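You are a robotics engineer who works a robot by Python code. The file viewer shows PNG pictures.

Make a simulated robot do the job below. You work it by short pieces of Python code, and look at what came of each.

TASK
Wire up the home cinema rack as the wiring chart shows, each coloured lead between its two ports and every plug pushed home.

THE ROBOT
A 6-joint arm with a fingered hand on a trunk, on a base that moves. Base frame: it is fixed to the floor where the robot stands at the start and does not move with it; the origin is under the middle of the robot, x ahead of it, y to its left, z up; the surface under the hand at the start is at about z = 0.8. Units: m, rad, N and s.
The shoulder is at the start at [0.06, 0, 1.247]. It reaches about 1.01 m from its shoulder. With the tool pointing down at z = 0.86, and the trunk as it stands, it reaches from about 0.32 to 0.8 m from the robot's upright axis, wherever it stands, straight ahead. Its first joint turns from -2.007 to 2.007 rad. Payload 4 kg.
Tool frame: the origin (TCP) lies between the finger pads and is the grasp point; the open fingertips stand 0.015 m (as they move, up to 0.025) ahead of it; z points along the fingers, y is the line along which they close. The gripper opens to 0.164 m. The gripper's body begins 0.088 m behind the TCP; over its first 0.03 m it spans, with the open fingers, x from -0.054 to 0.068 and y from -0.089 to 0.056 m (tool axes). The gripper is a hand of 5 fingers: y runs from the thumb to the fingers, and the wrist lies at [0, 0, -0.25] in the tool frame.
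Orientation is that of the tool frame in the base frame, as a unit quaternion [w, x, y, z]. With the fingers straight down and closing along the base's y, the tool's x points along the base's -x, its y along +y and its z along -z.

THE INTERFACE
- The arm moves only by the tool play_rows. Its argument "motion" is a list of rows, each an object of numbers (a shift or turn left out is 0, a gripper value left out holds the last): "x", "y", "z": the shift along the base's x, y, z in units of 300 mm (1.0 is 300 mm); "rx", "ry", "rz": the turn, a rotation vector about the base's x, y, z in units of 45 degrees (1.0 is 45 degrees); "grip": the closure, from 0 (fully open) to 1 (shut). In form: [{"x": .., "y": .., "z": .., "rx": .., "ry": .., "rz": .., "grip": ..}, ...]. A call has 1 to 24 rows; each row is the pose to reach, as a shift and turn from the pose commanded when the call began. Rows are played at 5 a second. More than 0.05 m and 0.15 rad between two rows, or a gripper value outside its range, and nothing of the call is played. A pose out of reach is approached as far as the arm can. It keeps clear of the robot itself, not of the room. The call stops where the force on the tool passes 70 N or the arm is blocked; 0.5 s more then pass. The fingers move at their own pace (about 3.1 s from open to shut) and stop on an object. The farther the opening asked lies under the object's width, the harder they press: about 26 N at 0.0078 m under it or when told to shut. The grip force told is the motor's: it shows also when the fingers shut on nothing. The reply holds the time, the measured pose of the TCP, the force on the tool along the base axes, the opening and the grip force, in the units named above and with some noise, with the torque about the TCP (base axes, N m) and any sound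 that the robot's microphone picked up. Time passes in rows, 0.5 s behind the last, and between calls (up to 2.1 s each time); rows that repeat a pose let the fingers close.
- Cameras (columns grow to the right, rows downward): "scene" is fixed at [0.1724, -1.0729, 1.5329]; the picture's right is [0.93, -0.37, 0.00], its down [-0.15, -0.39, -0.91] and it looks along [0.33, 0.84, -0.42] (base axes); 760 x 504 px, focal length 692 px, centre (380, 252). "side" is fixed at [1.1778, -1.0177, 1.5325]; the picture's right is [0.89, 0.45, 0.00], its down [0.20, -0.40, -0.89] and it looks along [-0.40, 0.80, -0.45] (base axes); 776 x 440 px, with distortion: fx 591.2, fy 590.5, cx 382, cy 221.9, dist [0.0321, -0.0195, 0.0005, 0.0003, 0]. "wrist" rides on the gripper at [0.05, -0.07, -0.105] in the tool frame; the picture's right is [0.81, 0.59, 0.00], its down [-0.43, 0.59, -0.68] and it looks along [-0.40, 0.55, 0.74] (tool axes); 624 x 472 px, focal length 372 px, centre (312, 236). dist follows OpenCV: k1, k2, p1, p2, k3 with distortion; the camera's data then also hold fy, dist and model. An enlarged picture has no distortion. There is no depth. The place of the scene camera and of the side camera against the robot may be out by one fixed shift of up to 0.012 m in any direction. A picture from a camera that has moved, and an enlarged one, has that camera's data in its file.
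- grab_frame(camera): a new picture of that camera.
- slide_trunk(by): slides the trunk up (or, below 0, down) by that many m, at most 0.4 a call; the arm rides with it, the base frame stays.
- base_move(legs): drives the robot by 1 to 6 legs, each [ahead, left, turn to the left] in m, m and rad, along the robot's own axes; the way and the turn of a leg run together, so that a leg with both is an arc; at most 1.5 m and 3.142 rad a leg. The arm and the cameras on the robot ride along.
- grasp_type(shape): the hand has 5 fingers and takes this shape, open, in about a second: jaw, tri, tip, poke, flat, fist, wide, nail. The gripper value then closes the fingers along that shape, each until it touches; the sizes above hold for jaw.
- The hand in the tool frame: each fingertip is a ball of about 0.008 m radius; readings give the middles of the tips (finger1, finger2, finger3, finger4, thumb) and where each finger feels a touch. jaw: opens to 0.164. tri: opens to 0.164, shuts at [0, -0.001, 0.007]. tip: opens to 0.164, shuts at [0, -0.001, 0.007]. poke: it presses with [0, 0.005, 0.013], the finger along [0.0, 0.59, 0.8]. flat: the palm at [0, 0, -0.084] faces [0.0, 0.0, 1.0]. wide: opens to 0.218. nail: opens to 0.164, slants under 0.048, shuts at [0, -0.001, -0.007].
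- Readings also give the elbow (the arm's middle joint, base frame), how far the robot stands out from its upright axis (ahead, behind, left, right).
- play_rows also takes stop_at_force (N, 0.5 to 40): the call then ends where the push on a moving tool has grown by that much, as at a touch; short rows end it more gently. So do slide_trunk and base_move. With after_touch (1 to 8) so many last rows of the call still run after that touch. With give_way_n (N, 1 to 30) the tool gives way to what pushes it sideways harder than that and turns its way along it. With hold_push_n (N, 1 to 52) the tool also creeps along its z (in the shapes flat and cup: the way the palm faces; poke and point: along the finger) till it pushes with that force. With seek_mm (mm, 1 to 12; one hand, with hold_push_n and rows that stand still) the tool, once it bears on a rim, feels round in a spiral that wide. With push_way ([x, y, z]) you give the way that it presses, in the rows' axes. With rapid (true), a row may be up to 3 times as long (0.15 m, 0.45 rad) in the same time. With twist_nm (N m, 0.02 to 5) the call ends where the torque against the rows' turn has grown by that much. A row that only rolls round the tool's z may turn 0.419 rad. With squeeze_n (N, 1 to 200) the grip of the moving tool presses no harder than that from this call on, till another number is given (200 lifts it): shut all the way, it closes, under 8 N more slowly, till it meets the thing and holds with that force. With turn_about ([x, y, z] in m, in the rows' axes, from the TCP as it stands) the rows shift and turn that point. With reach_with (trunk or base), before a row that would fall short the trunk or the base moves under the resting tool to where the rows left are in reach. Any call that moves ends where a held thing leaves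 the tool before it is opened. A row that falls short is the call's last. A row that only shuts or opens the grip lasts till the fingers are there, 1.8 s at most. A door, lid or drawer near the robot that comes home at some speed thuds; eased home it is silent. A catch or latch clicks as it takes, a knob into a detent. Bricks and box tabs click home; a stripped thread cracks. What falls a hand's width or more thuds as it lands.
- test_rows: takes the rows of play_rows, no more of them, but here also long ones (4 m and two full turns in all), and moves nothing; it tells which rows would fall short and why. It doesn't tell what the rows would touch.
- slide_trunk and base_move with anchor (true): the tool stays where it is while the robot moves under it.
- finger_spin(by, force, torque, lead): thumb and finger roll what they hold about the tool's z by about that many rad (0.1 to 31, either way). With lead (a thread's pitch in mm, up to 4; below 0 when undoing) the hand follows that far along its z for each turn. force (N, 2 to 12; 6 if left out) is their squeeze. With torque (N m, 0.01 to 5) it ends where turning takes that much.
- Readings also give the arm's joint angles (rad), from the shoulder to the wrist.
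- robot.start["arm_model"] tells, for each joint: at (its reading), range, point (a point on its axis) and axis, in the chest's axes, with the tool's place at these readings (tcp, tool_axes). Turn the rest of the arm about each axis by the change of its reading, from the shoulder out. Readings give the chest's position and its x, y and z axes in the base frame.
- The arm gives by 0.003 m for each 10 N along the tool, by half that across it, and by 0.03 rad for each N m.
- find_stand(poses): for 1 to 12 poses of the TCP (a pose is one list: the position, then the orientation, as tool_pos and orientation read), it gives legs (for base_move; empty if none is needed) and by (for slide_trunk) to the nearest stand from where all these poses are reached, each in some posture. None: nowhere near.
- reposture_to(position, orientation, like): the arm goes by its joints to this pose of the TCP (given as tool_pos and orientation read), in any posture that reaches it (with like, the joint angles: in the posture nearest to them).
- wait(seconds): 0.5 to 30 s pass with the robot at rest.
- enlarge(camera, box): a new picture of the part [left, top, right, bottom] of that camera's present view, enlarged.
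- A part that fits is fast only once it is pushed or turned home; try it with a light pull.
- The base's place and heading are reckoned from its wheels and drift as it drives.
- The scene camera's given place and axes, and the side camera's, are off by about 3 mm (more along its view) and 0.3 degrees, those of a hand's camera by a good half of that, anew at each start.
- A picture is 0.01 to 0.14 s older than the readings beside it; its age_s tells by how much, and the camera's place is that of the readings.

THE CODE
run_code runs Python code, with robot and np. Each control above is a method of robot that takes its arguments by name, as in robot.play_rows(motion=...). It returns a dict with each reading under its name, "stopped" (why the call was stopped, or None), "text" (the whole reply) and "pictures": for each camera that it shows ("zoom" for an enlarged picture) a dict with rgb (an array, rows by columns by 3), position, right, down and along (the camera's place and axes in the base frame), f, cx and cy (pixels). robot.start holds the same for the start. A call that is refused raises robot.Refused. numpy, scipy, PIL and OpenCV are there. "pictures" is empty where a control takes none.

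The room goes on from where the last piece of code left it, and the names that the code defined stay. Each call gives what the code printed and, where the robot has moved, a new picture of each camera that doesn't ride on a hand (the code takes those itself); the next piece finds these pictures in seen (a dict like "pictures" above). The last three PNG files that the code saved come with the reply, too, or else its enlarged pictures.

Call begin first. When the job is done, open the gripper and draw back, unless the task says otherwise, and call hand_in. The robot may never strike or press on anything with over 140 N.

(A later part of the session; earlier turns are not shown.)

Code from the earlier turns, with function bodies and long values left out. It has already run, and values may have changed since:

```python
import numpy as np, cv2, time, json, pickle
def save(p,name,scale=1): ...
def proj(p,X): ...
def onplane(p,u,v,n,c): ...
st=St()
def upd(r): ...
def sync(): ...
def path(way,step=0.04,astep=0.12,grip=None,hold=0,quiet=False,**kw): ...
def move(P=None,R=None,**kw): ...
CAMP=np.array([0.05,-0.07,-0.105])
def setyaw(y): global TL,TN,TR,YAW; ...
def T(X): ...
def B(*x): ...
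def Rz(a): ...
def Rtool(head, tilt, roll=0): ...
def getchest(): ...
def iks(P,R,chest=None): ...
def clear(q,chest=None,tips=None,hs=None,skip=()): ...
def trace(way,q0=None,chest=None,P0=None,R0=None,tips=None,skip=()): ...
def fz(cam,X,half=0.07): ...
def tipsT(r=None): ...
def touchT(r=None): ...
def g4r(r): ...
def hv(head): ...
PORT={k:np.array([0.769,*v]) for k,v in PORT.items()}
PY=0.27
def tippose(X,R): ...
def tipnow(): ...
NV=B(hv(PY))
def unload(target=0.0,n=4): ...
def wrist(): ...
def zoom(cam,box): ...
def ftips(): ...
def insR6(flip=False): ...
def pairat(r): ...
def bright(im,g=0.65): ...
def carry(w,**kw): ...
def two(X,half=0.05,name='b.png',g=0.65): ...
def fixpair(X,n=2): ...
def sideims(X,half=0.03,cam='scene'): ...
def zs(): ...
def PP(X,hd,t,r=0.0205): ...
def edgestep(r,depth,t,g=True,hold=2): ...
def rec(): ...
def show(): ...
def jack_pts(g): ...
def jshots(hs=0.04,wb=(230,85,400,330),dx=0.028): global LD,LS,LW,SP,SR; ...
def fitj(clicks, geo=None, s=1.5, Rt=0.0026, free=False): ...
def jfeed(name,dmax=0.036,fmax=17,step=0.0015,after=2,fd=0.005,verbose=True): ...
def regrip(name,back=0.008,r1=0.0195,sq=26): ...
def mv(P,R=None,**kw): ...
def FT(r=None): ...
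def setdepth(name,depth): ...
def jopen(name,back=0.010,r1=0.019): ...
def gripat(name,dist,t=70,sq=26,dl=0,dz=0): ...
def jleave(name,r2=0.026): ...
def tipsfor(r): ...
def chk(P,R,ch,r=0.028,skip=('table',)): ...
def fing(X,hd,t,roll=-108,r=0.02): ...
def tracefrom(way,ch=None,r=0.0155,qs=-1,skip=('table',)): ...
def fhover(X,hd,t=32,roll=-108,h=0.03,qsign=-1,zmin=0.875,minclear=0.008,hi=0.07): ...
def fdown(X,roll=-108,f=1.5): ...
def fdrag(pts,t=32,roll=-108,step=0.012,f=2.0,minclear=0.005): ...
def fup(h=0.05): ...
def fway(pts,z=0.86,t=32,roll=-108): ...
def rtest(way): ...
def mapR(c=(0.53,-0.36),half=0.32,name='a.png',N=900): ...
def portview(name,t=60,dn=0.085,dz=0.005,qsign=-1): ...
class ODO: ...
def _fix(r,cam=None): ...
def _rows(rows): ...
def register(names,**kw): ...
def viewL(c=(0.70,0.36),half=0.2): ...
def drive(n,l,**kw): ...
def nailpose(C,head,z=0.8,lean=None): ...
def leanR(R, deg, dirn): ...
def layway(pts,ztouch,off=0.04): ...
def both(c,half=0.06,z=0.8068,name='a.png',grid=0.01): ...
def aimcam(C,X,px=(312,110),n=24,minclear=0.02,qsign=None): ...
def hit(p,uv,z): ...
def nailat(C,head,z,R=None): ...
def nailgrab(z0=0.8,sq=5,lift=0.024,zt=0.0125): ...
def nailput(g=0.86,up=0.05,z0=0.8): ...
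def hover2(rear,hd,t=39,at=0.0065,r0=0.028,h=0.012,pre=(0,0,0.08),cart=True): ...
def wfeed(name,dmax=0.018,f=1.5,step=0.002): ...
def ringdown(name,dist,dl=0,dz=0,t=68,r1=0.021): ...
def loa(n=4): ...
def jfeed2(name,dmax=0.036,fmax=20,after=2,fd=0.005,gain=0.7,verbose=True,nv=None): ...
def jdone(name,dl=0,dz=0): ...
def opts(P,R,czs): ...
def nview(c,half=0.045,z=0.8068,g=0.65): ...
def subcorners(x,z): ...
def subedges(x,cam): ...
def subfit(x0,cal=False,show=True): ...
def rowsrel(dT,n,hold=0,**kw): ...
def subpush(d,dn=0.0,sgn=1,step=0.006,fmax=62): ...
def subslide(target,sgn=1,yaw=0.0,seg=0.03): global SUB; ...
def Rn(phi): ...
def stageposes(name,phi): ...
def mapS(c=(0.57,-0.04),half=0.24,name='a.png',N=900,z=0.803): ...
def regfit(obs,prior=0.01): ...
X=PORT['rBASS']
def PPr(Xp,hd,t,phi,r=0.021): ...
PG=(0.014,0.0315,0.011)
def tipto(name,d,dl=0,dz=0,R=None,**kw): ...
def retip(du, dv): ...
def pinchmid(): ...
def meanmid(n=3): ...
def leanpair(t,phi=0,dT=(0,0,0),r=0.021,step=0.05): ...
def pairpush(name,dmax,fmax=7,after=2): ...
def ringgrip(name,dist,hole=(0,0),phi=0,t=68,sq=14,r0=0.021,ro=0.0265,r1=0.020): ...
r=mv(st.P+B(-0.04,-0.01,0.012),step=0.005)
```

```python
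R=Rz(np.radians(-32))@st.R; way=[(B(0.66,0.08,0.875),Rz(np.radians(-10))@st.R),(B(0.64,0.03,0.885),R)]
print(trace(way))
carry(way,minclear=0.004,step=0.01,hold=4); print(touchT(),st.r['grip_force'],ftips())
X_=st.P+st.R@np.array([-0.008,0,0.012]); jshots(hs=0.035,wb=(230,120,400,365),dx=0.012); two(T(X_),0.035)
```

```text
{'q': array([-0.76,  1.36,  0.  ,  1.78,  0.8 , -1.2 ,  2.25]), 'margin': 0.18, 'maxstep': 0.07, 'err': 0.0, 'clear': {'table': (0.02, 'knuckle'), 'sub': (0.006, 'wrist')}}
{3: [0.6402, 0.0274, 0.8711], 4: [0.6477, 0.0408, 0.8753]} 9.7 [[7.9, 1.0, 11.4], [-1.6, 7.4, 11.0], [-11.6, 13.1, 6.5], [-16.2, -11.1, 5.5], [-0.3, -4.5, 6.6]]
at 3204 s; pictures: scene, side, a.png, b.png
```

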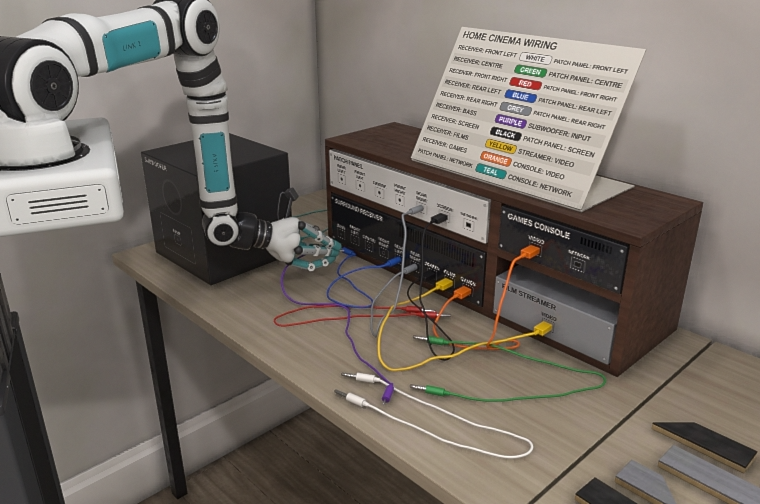

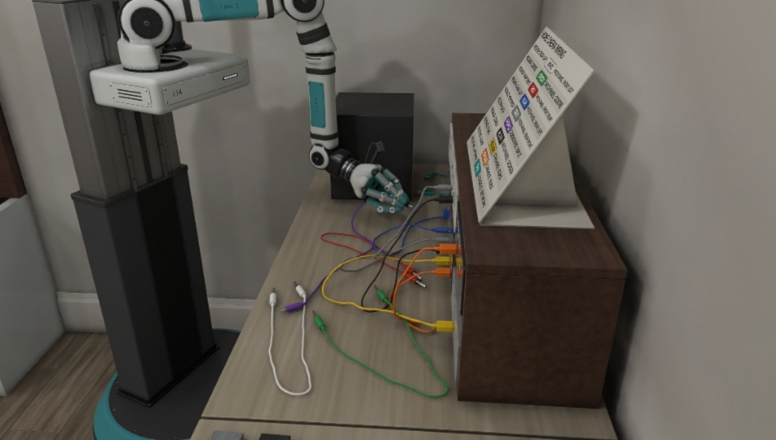

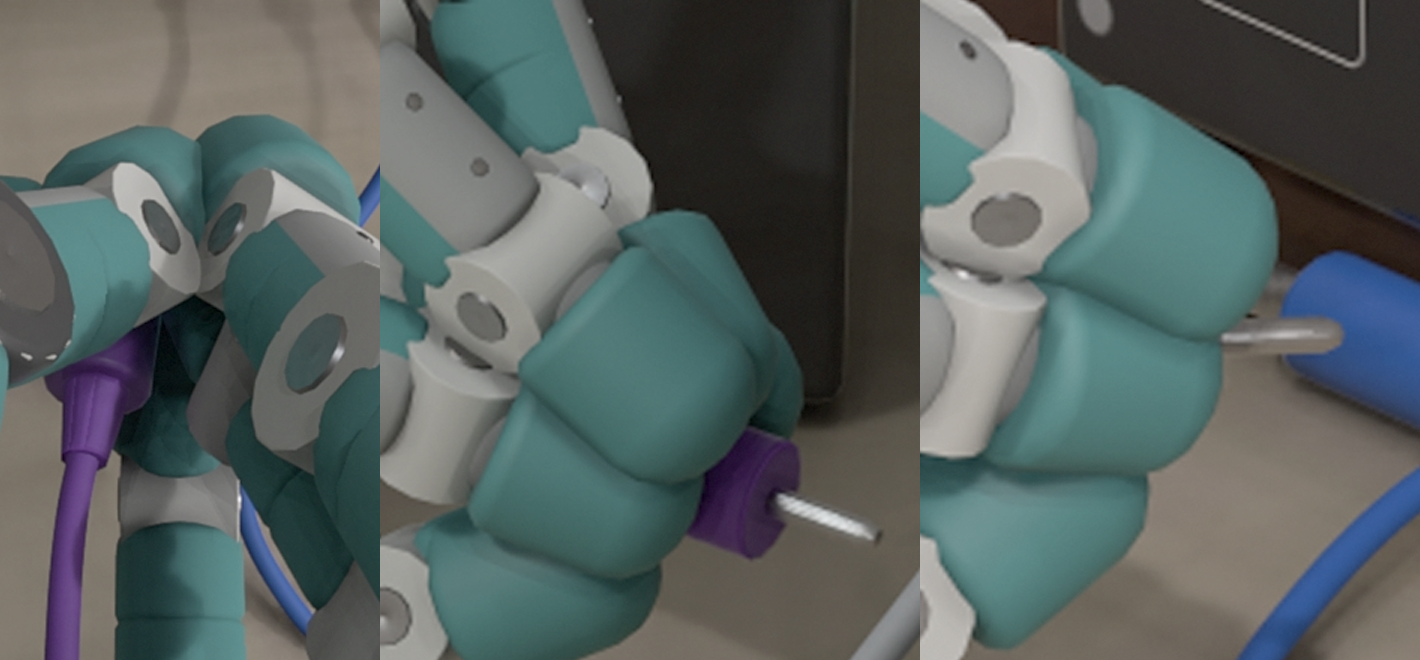

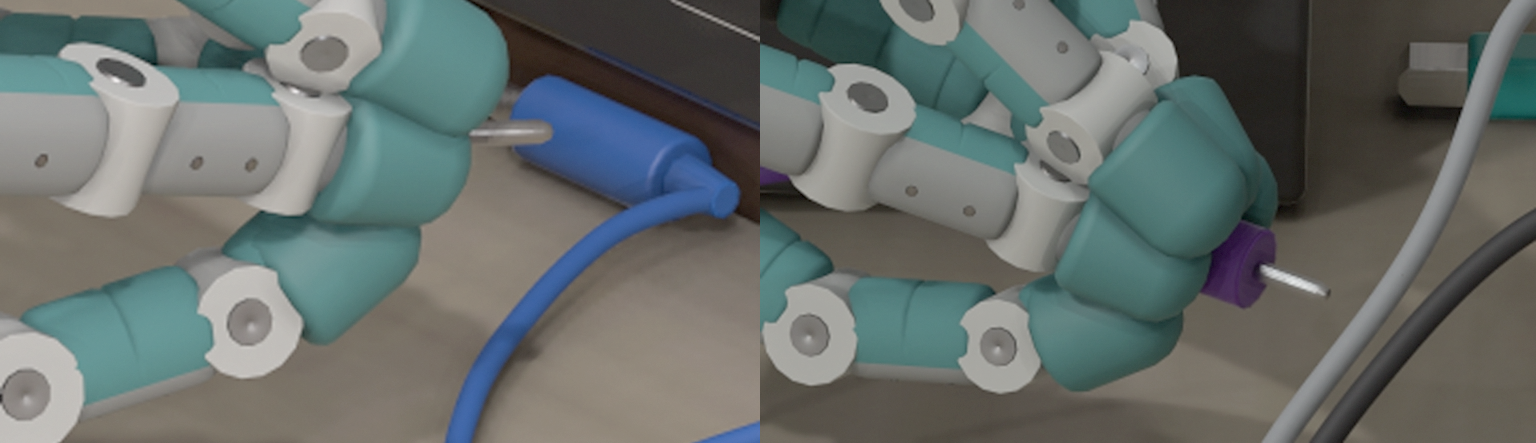

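```python
fitj({'w':{'r':(99,378),'e':(85,464)},'d':{'T':(882,539),'f':(773,499),'a':(830,520)},'s':{'T':(1343,335),'a':(1235,338)}},geo=PG,Rt=0.0015)
R=insR6(); print('tool z',T(R[:,2]).round(2),'cam',T(R@CAMP).round(3))
for phi in (0,10,20,30):
    R=Rn(phi)@insR6(); o=[]
    for d in (0.01,-0.01):
        P,_=tippose(X-hv(PY)*d,R); s=[(m,q) for m,q in iks(P,R,getchest()) if m>0.02 and q[5]<0]
        if s: cl=clear(s[0][1],chest=getchest()); o.append((cl['sub'],cl['table'][0],cl['rack'],s[0][0]))
    print(phi,o)
```

```text
tip T [0.6752 0.0227 0.8688] tool [-0.007  -0.0042  0.0386] d [ 0.2213 -0.1227  0.9674] yaw,pitch [-26.6  -6.2] sd [0.63 1.2  1.01] [1.3 1.1]
geo [14.  31.5 11. ] camshift [-0.3  0.5  0.1 -0.4] res 1.1 0.41 ins tilt 75.6
tips behind pin tip [23.6 26.9 34.2 33.2 29.4]
tool z [ 0.97 -0.05 -0.25] cam [-0.082  0.056  0.092]
0 [((-0.033, 'cam'), 0.018, (0.026, 'tip'), 0.23), ((-0.032, 'cam'), 0.021, (0.004, 'tip'), 0.27)]
10 [((-0.011, 'cam'), 0.017, (0.024, 'tip'), 0.23), ((-0.008, 'cam'), 0.012, (0.007, 'tip'), 0.27)]
20 [((0.009, 'knuckle'), 0.007, (0.028, 'tip'), 0.22), ((0.006, 'wrist'), 0.012, (0.004, 'tip'), 0.27)]
30 [((0.011, 'knuckle'), 0.002, (0.028, 'tip'), 0.2), ((0.016, 'knuckle'), 0.006, (0.004, 'tip'), 0.25)]
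at 3204 s; pictures: none, as the robot has not moved
```

```python
R=Rn(23)@insR6(); P,_=tippose(X-hv(PY)*0.022+[0,-0.0004,0.004],R)
way=[((st.P+P)/2+[0,0,0.008],Rz(np.radians(13))@st.R),(P,R)]; print(trace(way))
carry(way,minclear=0.003,step=0.008,hold=2); print(touchT(),ftips())
tipto('rBASS',0.006,-0.0004,-0.0007)
two(X-[0.006,0,0],0.02); save(bright(zoom('wrist',[180,90,440,287])['rgb']),'a.png')
```

```text
{'q': array([-0.71,  1.51,  0.  ,  1.54,  0.27, -1.23,  2.26]), 'margin': 0.18, 'maxstep': 0.06, 'err': 0.0, 'clear': {'table': (0.012, 'knuckle'), 'sub': (0.005, 'wrist'), 'rack': (0.037, 'tip')}}
{4: [0.7139, 0.1457, 0.8517]} [[7.9, 1.0, 11.4], [-1.6, 7.4, 11.0], [-11.6, 13.1, 6.5], [-16.2, -11.1, 5.5], [-0.3, -4.5, 6.6]]
tip [-4.8 -1.9 -1.2] [-0.2 -0.2 -0.2] [4]
at 3209 s; pictures: scene, side, b.png, a.png
```

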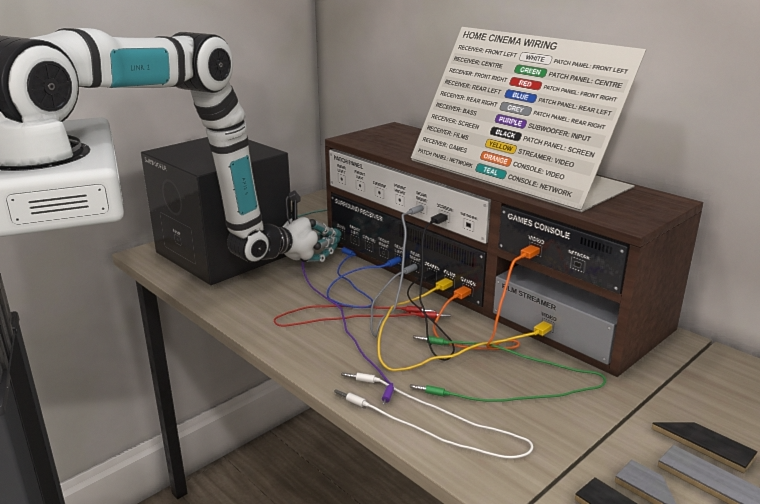

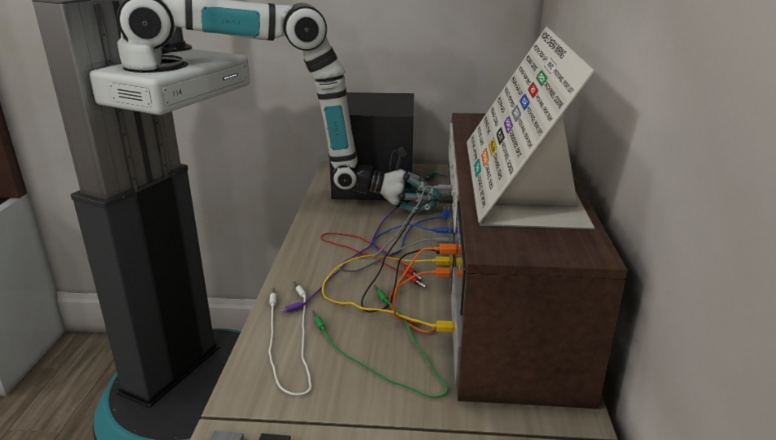

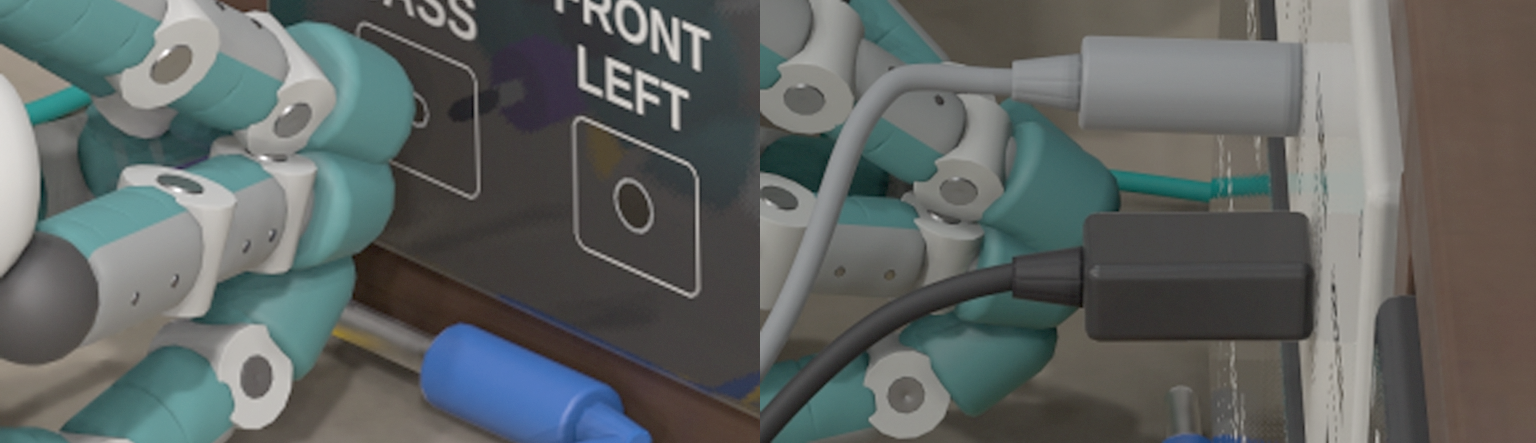

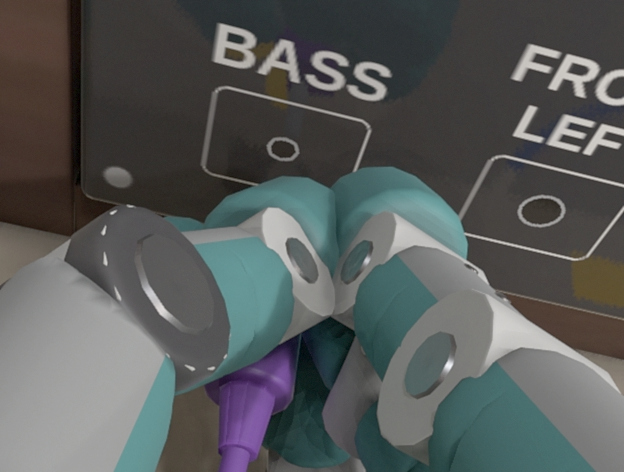

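```python
mv(st.P+B(0.002,0.0008,0.0012)); o=[]
for i in range(9):
    r=move(st.P+NV*0.001,hold=2,quiet=True); F=FT(); o.append('%s %s'%(((tipnow()-X)*1000).round(1).tolist(),F.round(1).tolist()))
    if -F[0]>1.5: break
print(' | '.join(o),list(touchT()))
save(np.hstack([bright(fz('scene',B(X),0.012)['rgb'],0.55)[:472],bright(zoom('wrist',[240,100,372,200])['rgb'],0.55)[:472]]),'a.png')
```

```text
[-2.3, -0.6, -1.6] [0.3, -0.3, 0.1] | [-1.1, 0.0, -1.1] [0.3, -0.1, -0.1] | [0.4, 0.4, -0.2] [-0.2, -0.2, -0.3] | [0.8, 0.1, -0.7] [0.2, -0.5, -0.2] | [1.6, -0.8, -0.3] [0.3, -0.3, 0.2] | [2.0, -1.0, -0.6] [-0.1, -0.0, 0.4] | [4.2, -0.2, -1.0] [-1.3, -1.4, 0.9] | [4.5, 0.0, 0.3] [-1.9, -0.8, 0.5] [4]
at 3216 s; pictures: scene, side, a.png
```

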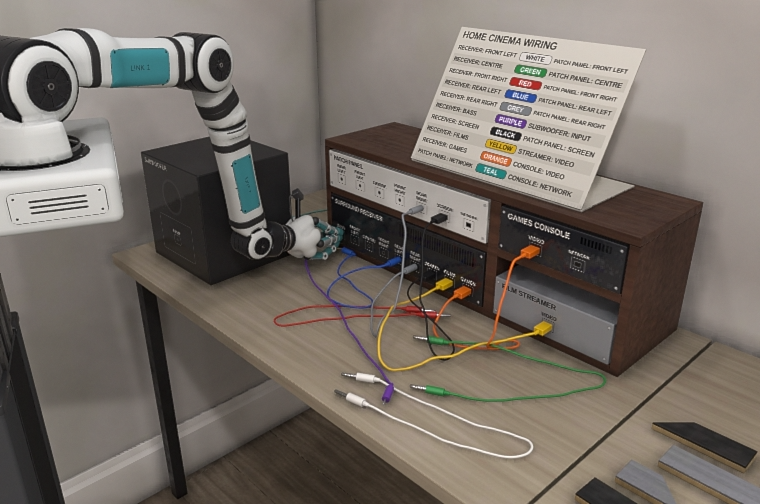

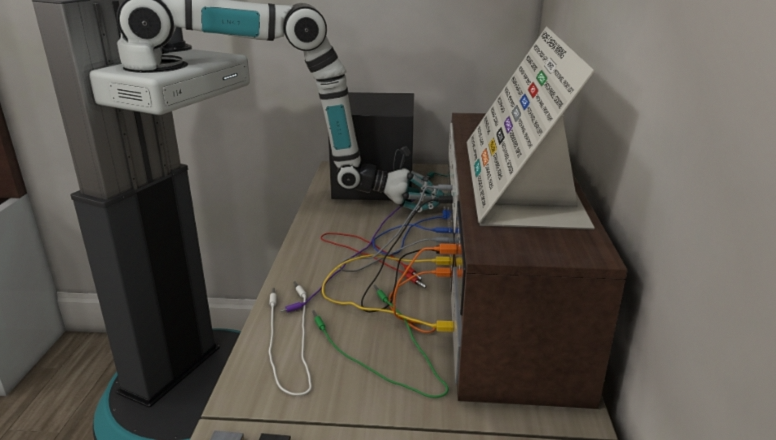

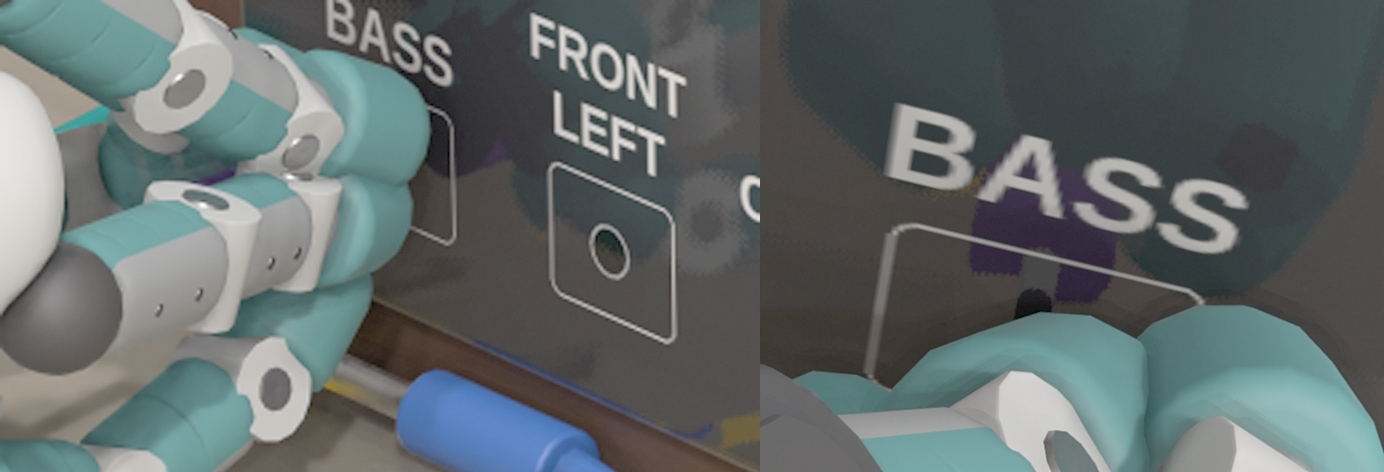

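```python
st.f0=np.array(st.r['fingertips'])
ok=jfeed2('rBASS',dmax=0.0165,fmax=14,after=2); print(ok,touchT(),st.r['grip_force'])
save(np.hstack([bright(fz('scene',B(X),0.012)['rgb'],0.55)[:472],bright(zoom('wrist',[180,90,440,287])['rgb'],0.55)[:472]]),'a.png')
```

```text
4.5 [-1.4, -0.4, 0.4] [0.02, 0.03] | 6.6 [-2.8, -0.9, 0.9] [-0.02, 0.01] | 7.1 [-2.7, -1.3, 1.5] [0.07, 0.06] | 8.0 [-3.8, -0.4, 0.8] [0.0, 0.02] | 8.3 [-5.4, -1.2, 1.1] [0.01, 0.01] | 8.5 [-6.7, -0.6, 1.1] [-0.02, -0.0] | 9.0 [-6.9, -1.6, 1.6] [0.03, 0.07] | 9.4 [-6.1, -1.7, 2.4] [0.02, 0.03] | 11.7 [-6.2, -1.7, 2.2] [0.05, 0.04] | 14.1 [-3.5, -2.0, 2.6] [0.08, 0.05] | 14.5 [-4.3, -1.6, 2.0] [0.03, 0.04] | 14.5 [-5.1, -1.0, 2.7] [0.0, -0.0] | 15.0 [-8.3, -1.2, 2.8] [-0.04, -0.01] | 15.1 [-9.4, -1.8, 3.0] [-0.05, -0.06] | 15.1 [-10.8, -1.7, 5.0] [-0.08, -0.08] | 15.2 [-13.8, -2.9, 6.0] [-0.1, -0.13] | 15.1 [-13.8, -4.1, 6.1] [-0.05, -0.1] | 14.0 [-16.2, -4.9, 6.6] [-0.07, -0.11] limit fdev 2.5
False {1: [0.7572, 0.1261, 0.858]} 4.9
at 3230 s; pictures: scene, side, a.png
```

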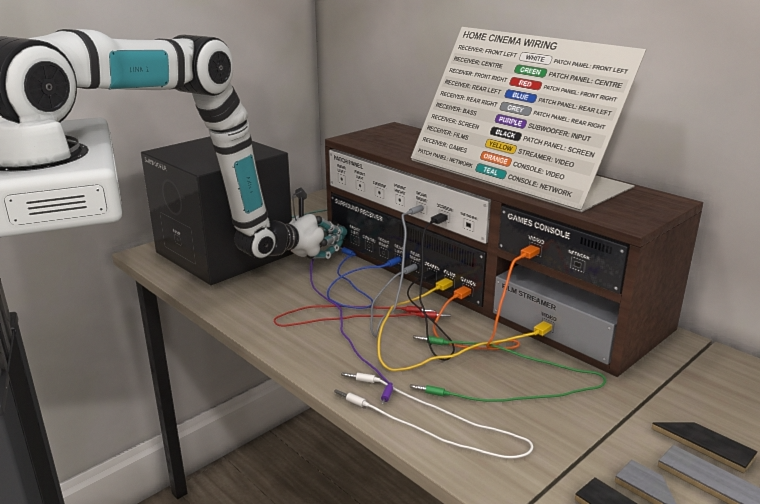

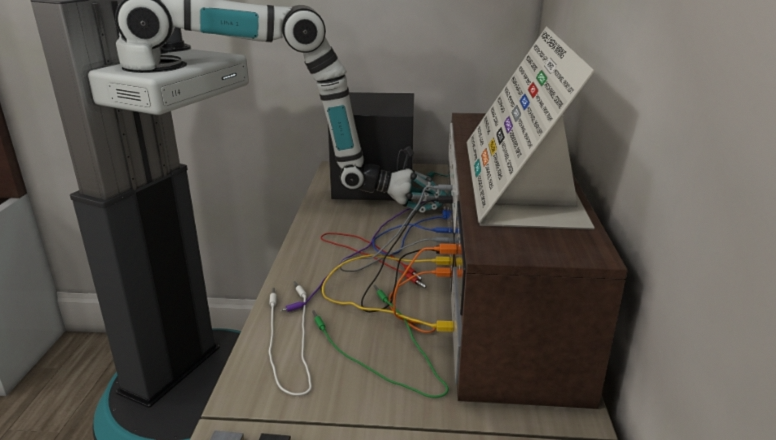

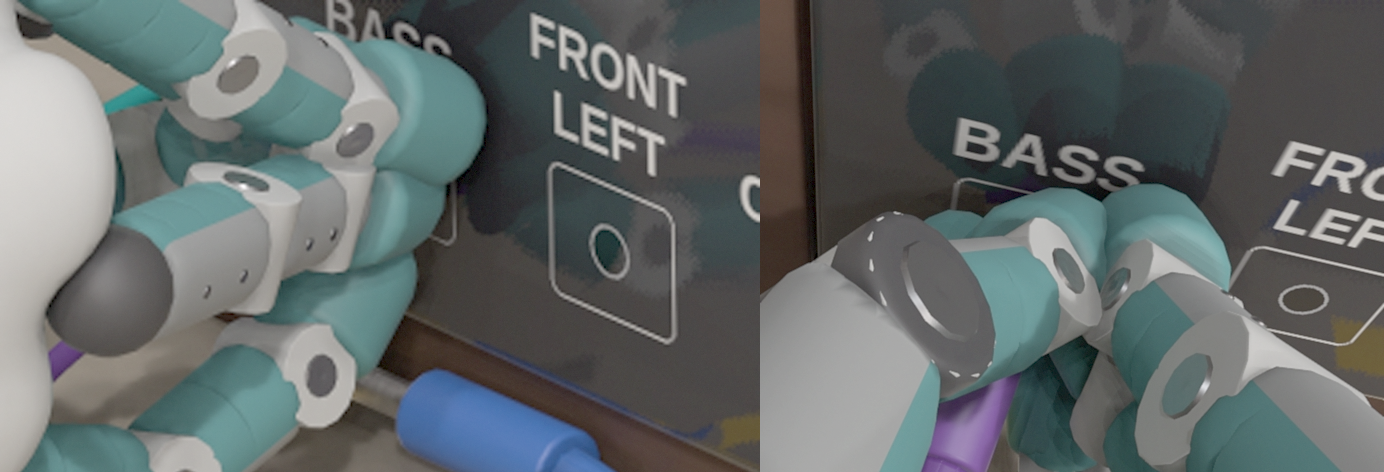

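```python
rowsrel(np.array([-0.004,-0.0012,0.0015]),4,hold=2); print(FT().round(1)); sync()
print(unload(-1.0).round(1),touchT(),ftips(),st.r['grip_force'])
w=wrist(); save(np.hstack([cv2.resize(bright(w['rgb'],0.55),(925,700)),cv2.resize(bright(zoom('wrist',[200,180,400,331])['rgb'],0.55),(925,700))]),'a.png'); two(X-[0.02,0,0],0.03,g=0.55)
```

```text
[-8.7 -3.   3.1]
[-1.2 -1.   0.8] {} [[7.1, 5.6, 10.4], [-6.5, 3.3, 6.4], [-13.7, 11.7, 6.4], [-11.3, -8.9, 4.1], [0.1, -1.8, 5.7]] 14.0
at 3237 s; pictures: scene, side, a.png, b.png
```

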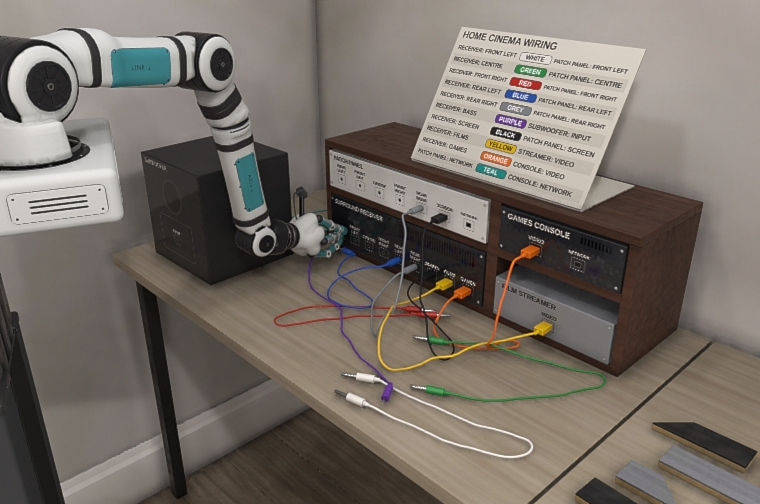

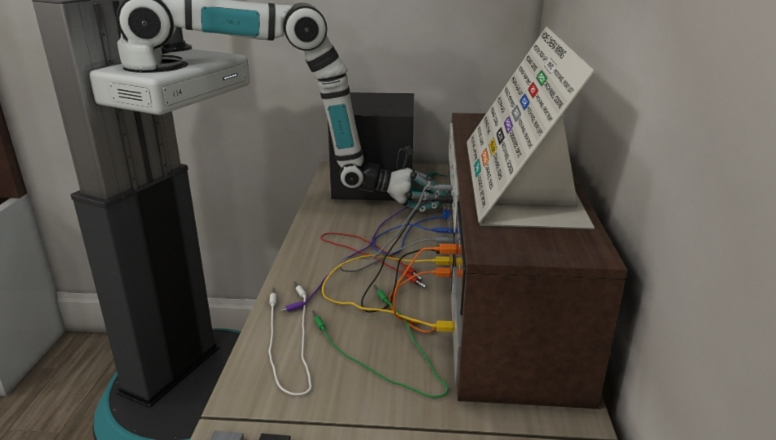

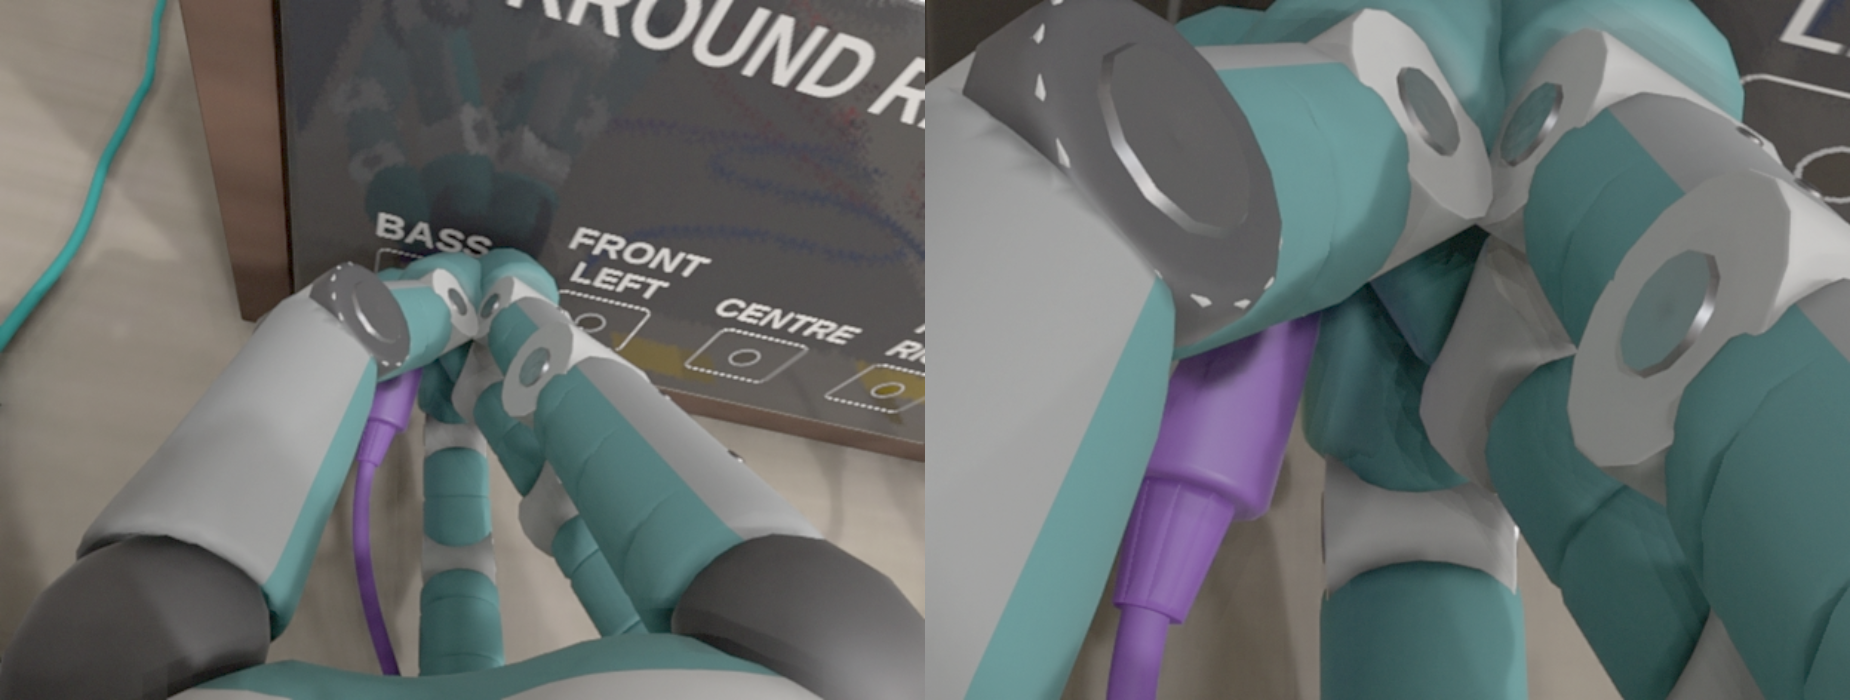

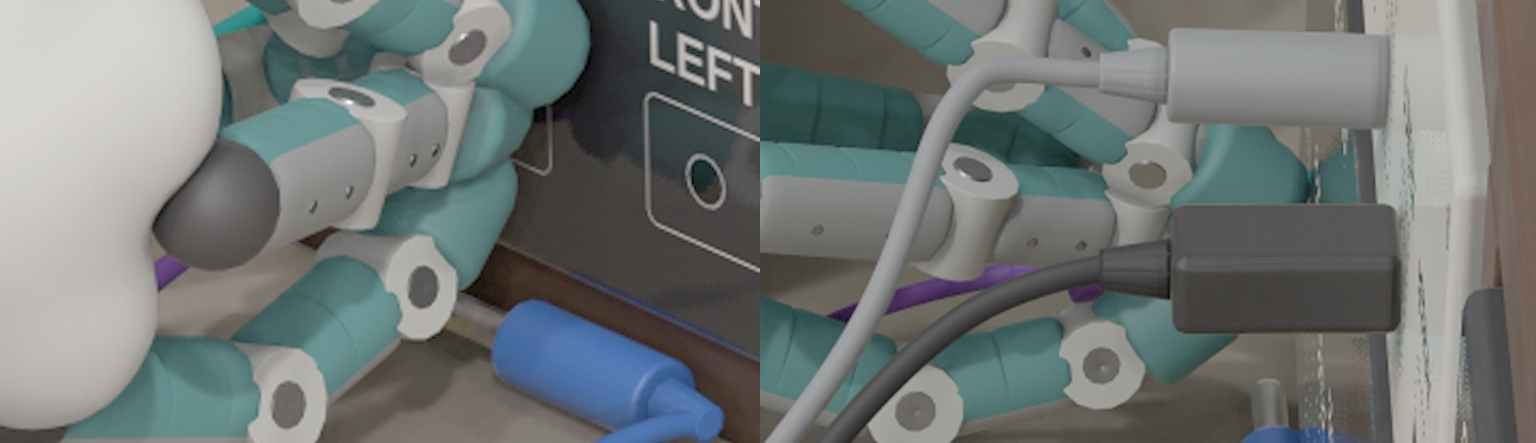

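```python
import inspect
X=PORT['rBASS']
a=fz('side',B(X-[0.03,0,0.0]),0.05)['rgb']; 
w=robot.grab_frame(camera='wrist')['pictures']['wrist']['rgb']
b=fz('scene',B(X-[0.03,0,0.0]),0.05)['rgb']
save(bright(a,0.7),'a.png'); save(bright(cv2.resize(w,None,fx=2,fy=2,interpolation=cv2.INTER_CUBIC),0.7),'b.png'); save(bright(b,0.7),'c.png')
print(((tipsT()-X)*1000).round(1), touchT(), st.r['opening'], FT())
```

```text
[[ -9.7 -21.3  14.3]
 [-16.3 -11.    6.9]
 [-18.9 -12.7  -3.7]
 [-18.1   1.3  11.7]
 [-14.9 -11.4  15.1]] {} 0.0001 [-0.3887  0.3727  0.8   ]
at 3237 s; pictures: a.png, b.png, c.png
```

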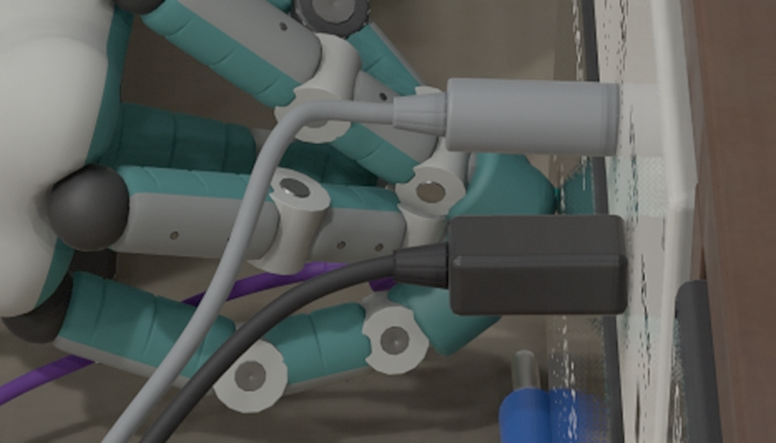

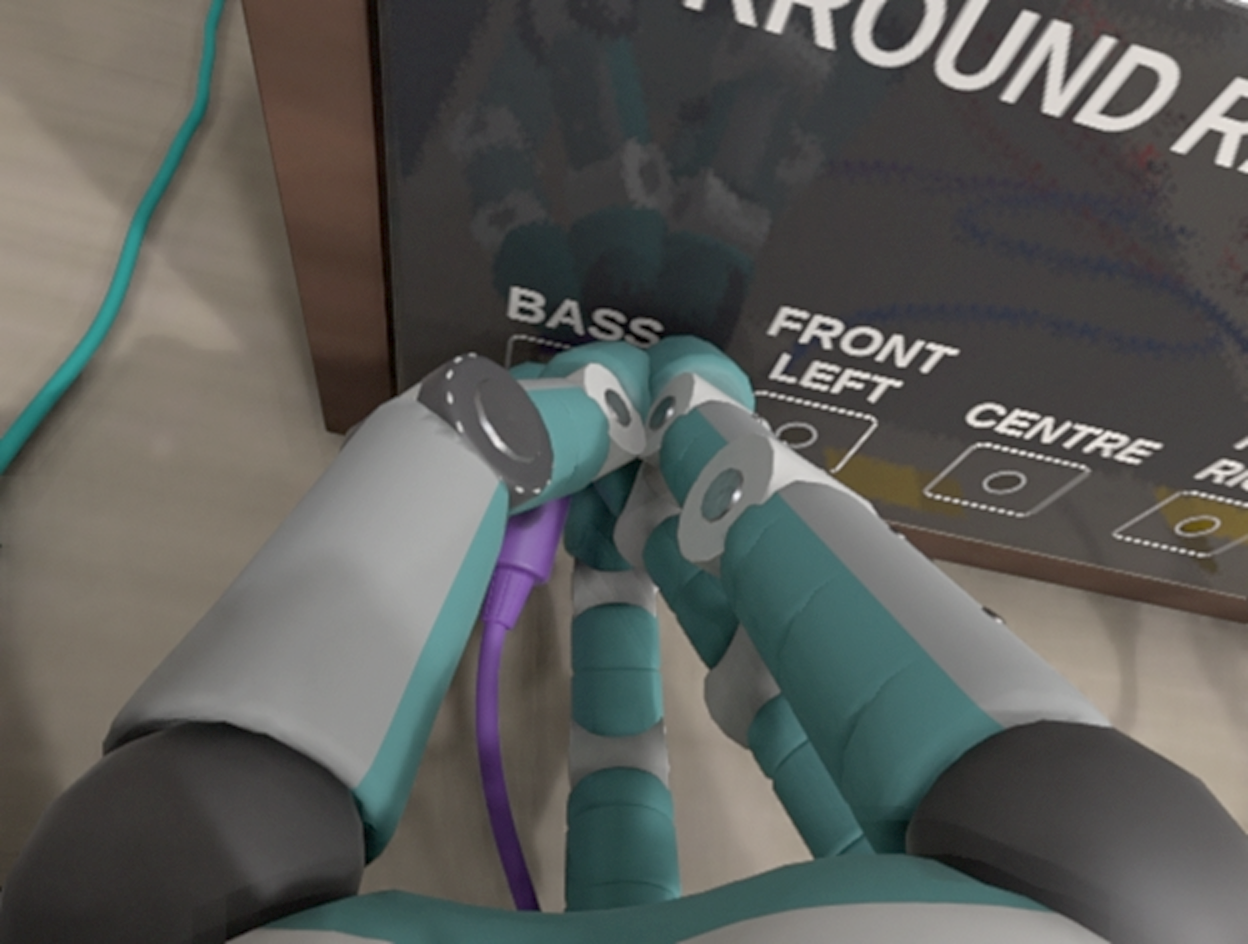

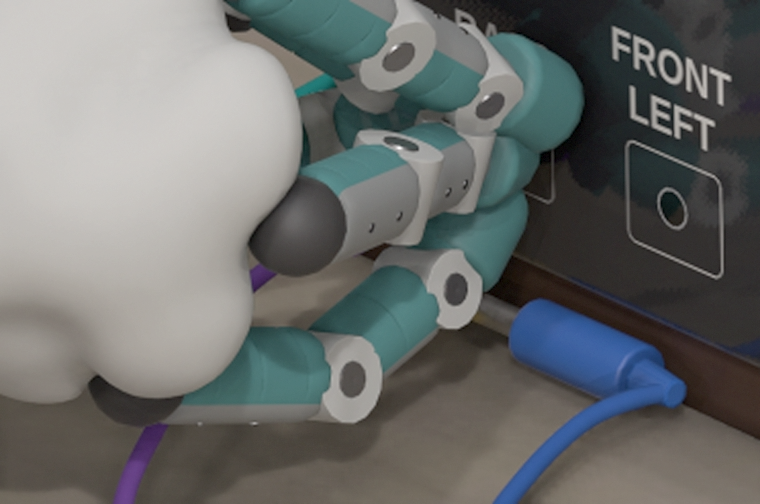

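```python
w=zoom('wrist',[200,200,340,306]); save(bright(w['rgb'],0.7),'a.png')
s=fz('side',B(X-[0.04,0,0.008]),0.02); save(bright(s['rgb'],0.6),'b.png')
print(w['rgb'].shape,s['rgb'].shape)
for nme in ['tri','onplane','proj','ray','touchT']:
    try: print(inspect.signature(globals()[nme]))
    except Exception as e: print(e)
print(st.r.keys()); print(st.r['text'])
```

```text
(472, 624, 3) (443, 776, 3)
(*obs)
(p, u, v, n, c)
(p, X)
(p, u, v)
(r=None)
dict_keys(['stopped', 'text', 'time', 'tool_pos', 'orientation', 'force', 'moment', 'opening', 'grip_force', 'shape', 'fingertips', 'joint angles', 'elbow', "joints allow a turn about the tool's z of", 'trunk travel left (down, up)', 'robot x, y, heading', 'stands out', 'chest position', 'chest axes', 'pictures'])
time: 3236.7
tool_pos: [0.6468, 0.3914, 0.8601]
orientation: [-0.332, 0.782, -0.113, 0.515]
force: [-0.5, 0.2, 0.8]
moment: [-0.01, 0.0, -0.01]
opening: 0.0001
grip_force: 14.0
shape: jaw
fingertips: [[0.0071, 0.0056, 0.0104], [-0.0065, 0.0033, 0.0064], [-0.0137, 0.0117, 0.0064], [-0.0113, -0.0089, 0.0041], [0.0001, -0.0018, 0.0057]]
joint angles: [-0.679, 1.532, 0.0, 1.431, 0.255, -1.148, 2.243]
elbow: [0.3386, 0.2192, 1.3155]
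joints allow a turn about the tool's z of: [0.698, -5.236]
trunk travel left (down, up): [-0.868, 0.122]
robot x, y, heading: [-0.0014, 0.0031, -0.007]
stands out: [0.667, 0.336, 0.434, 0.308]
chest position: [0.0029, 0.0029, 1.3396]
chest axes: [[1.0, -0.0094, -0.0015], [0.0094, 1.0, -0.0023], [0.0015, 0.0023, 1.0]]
at 3237 s; pictures: a.png, b.png
```

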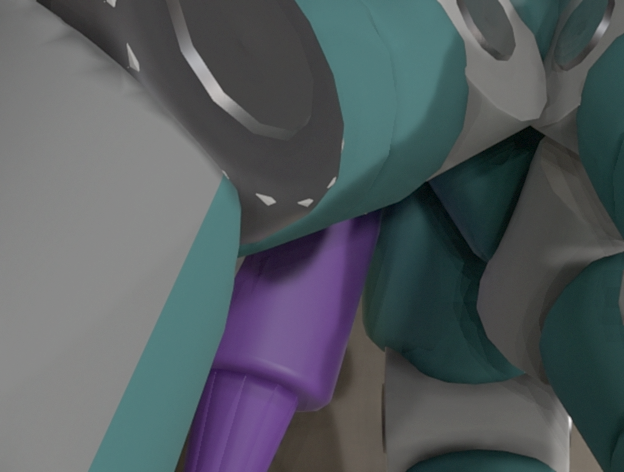

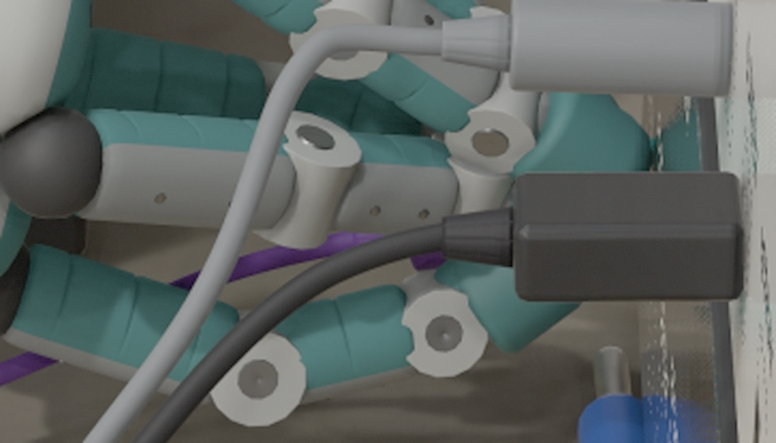

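```python
import numpy as np
def tri2(obs):
    A=np.zeros((3,3)); b=np.zeros(3)
    for p,u,v in obs:
        d=np.array(p['along'])+np.array(p['right'])*(u-p['cx'])/p['f']+np.array(p['down'])*(v-p['cy'])/p['f']; d/=np.linalg.norm(d)
        M=np.eye(3)-np.outer(d,d); A+=M; b+=M@np.array(p['position'])
    Xp=np.linalg.solve(A,b); return Xp
Xr=tri2([(w,262,388),(s,412,228)]); print((T(Xr)-X)*1000, proj(w,Xr),proj(s,Xr))
for dist in (0.036,0.04,0.044):
    print(dist,(T(onplane(w,262,388,TN,X[0]-dist))-X)*1000, proj(s,onplane(w,262,388,TN,X[0]-dist)), 13.5e-3*w['f']/((onplane(w,262,388,TN,X[0]-dist)-w['position'])@w['along']))
print(proj(w,B(X)))
```

```text
[-40.9806   2.0992  -8.0976] [262.3224 380.3507] [408.7648 229.7007]
0.036 [-36.       1.8553 -20.4049] [433.665 293.019] 143.94428176390244
0.04 [-40.       1.9493 -11.7447] [413.4092 248.5892] 153.17593902575882
0.044 [-44.       2.0434  -3.0845] [393.0681 203.9724] 163.67285997192698
[372.359  -34.4772]
at 3237 s; pictures: none, as the robot has not moved
```

```python
for i in range(3):
    r=mv(st.P+B(-0.0012,-0.0035,0.004),step=0.0015,hold=1); print(FT().round(1),list(touchT()),r['stopped'])
w=zoom('wrist',[170,140,400,314]); save(bright(w['rgb'],0.7),'a.png')
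s=fz('side',B(X-[0.04,0,0.008]),0.02); save(bright(s['rgb'],0.6),'b.png')
```

```text
[-0.   0.8 -0.2] [] None
[-0.1 -0.5  0.4] [] None
[-0.1  0.  -0.4] [] None
at 3240 s; pictures: scene, side, a.png, b.png
```

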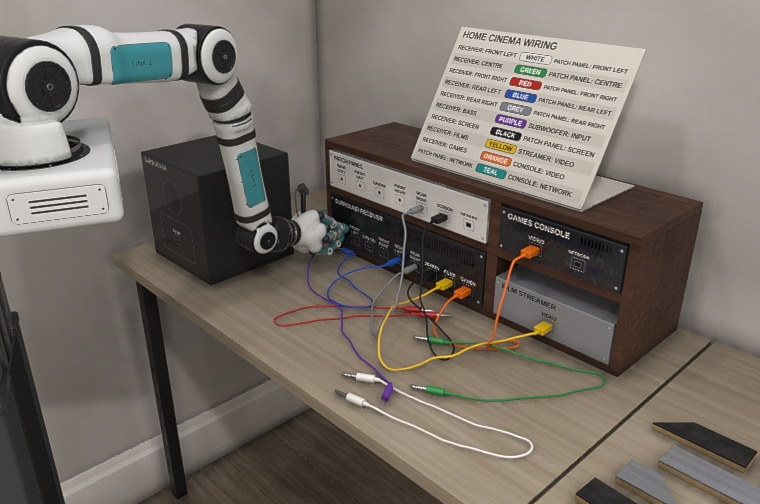

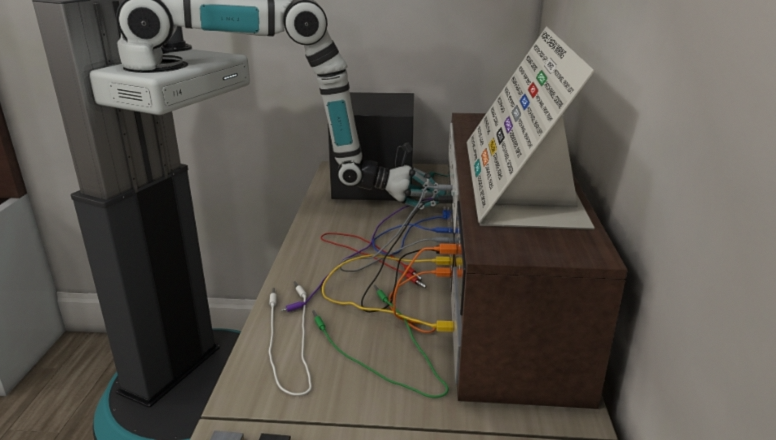

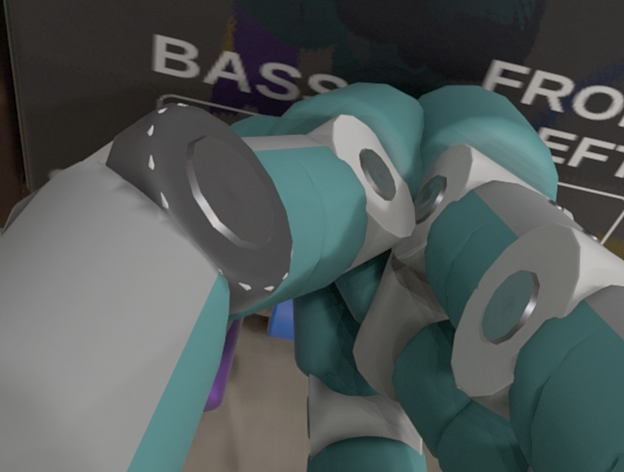

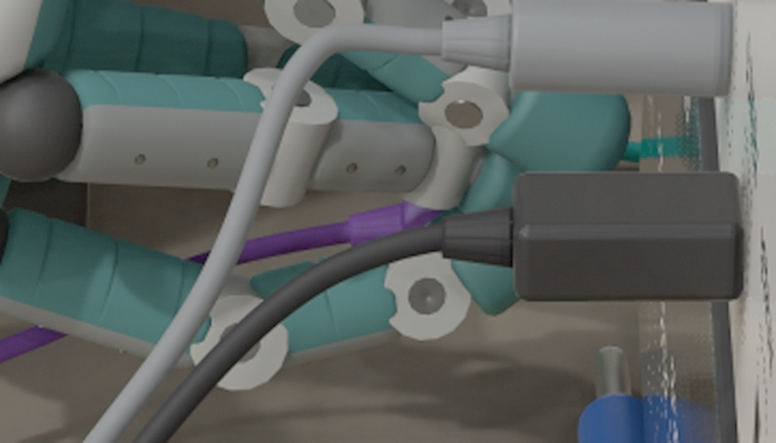

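```python
r=mv(st.P+B(-0.012,0.004,0.022),step=0.003,hold=1); print(FT().round(1),list(touchT()),r['stopped'])
r=upd(robot.play_rows(motion=[{'grip':g4r(0.029)}]*4,squeeze_n=8)); print(((tipsT()-X)*1000).round(1),touchT())
w=zoom('wrist',[170,200,400,374]); save(bright(w['rgb'],0.7),'a.png')
s=fz('side',B(X-[0.03,0,0.004]),0.02); save(bright(s['rgb'],0.6),'b.png')
c=fz('scene',B(X-[0.03,0,0.004]),0.03); save(bright(c['rgb'],0.6),'c.png')
```

```text
[-0.7 -0.3 -0.1] [] None
[[-22.9 -31.9  71.6]
 [-29.3 -49.5  45.5]
 [-37.3 -26.3  20.7]
 [-36.6   4.2  33.6]
 [-27.1   1.7  66.6]] {}
at 3244 s; pictures: scene, side, a.png, b.png, c.png
```

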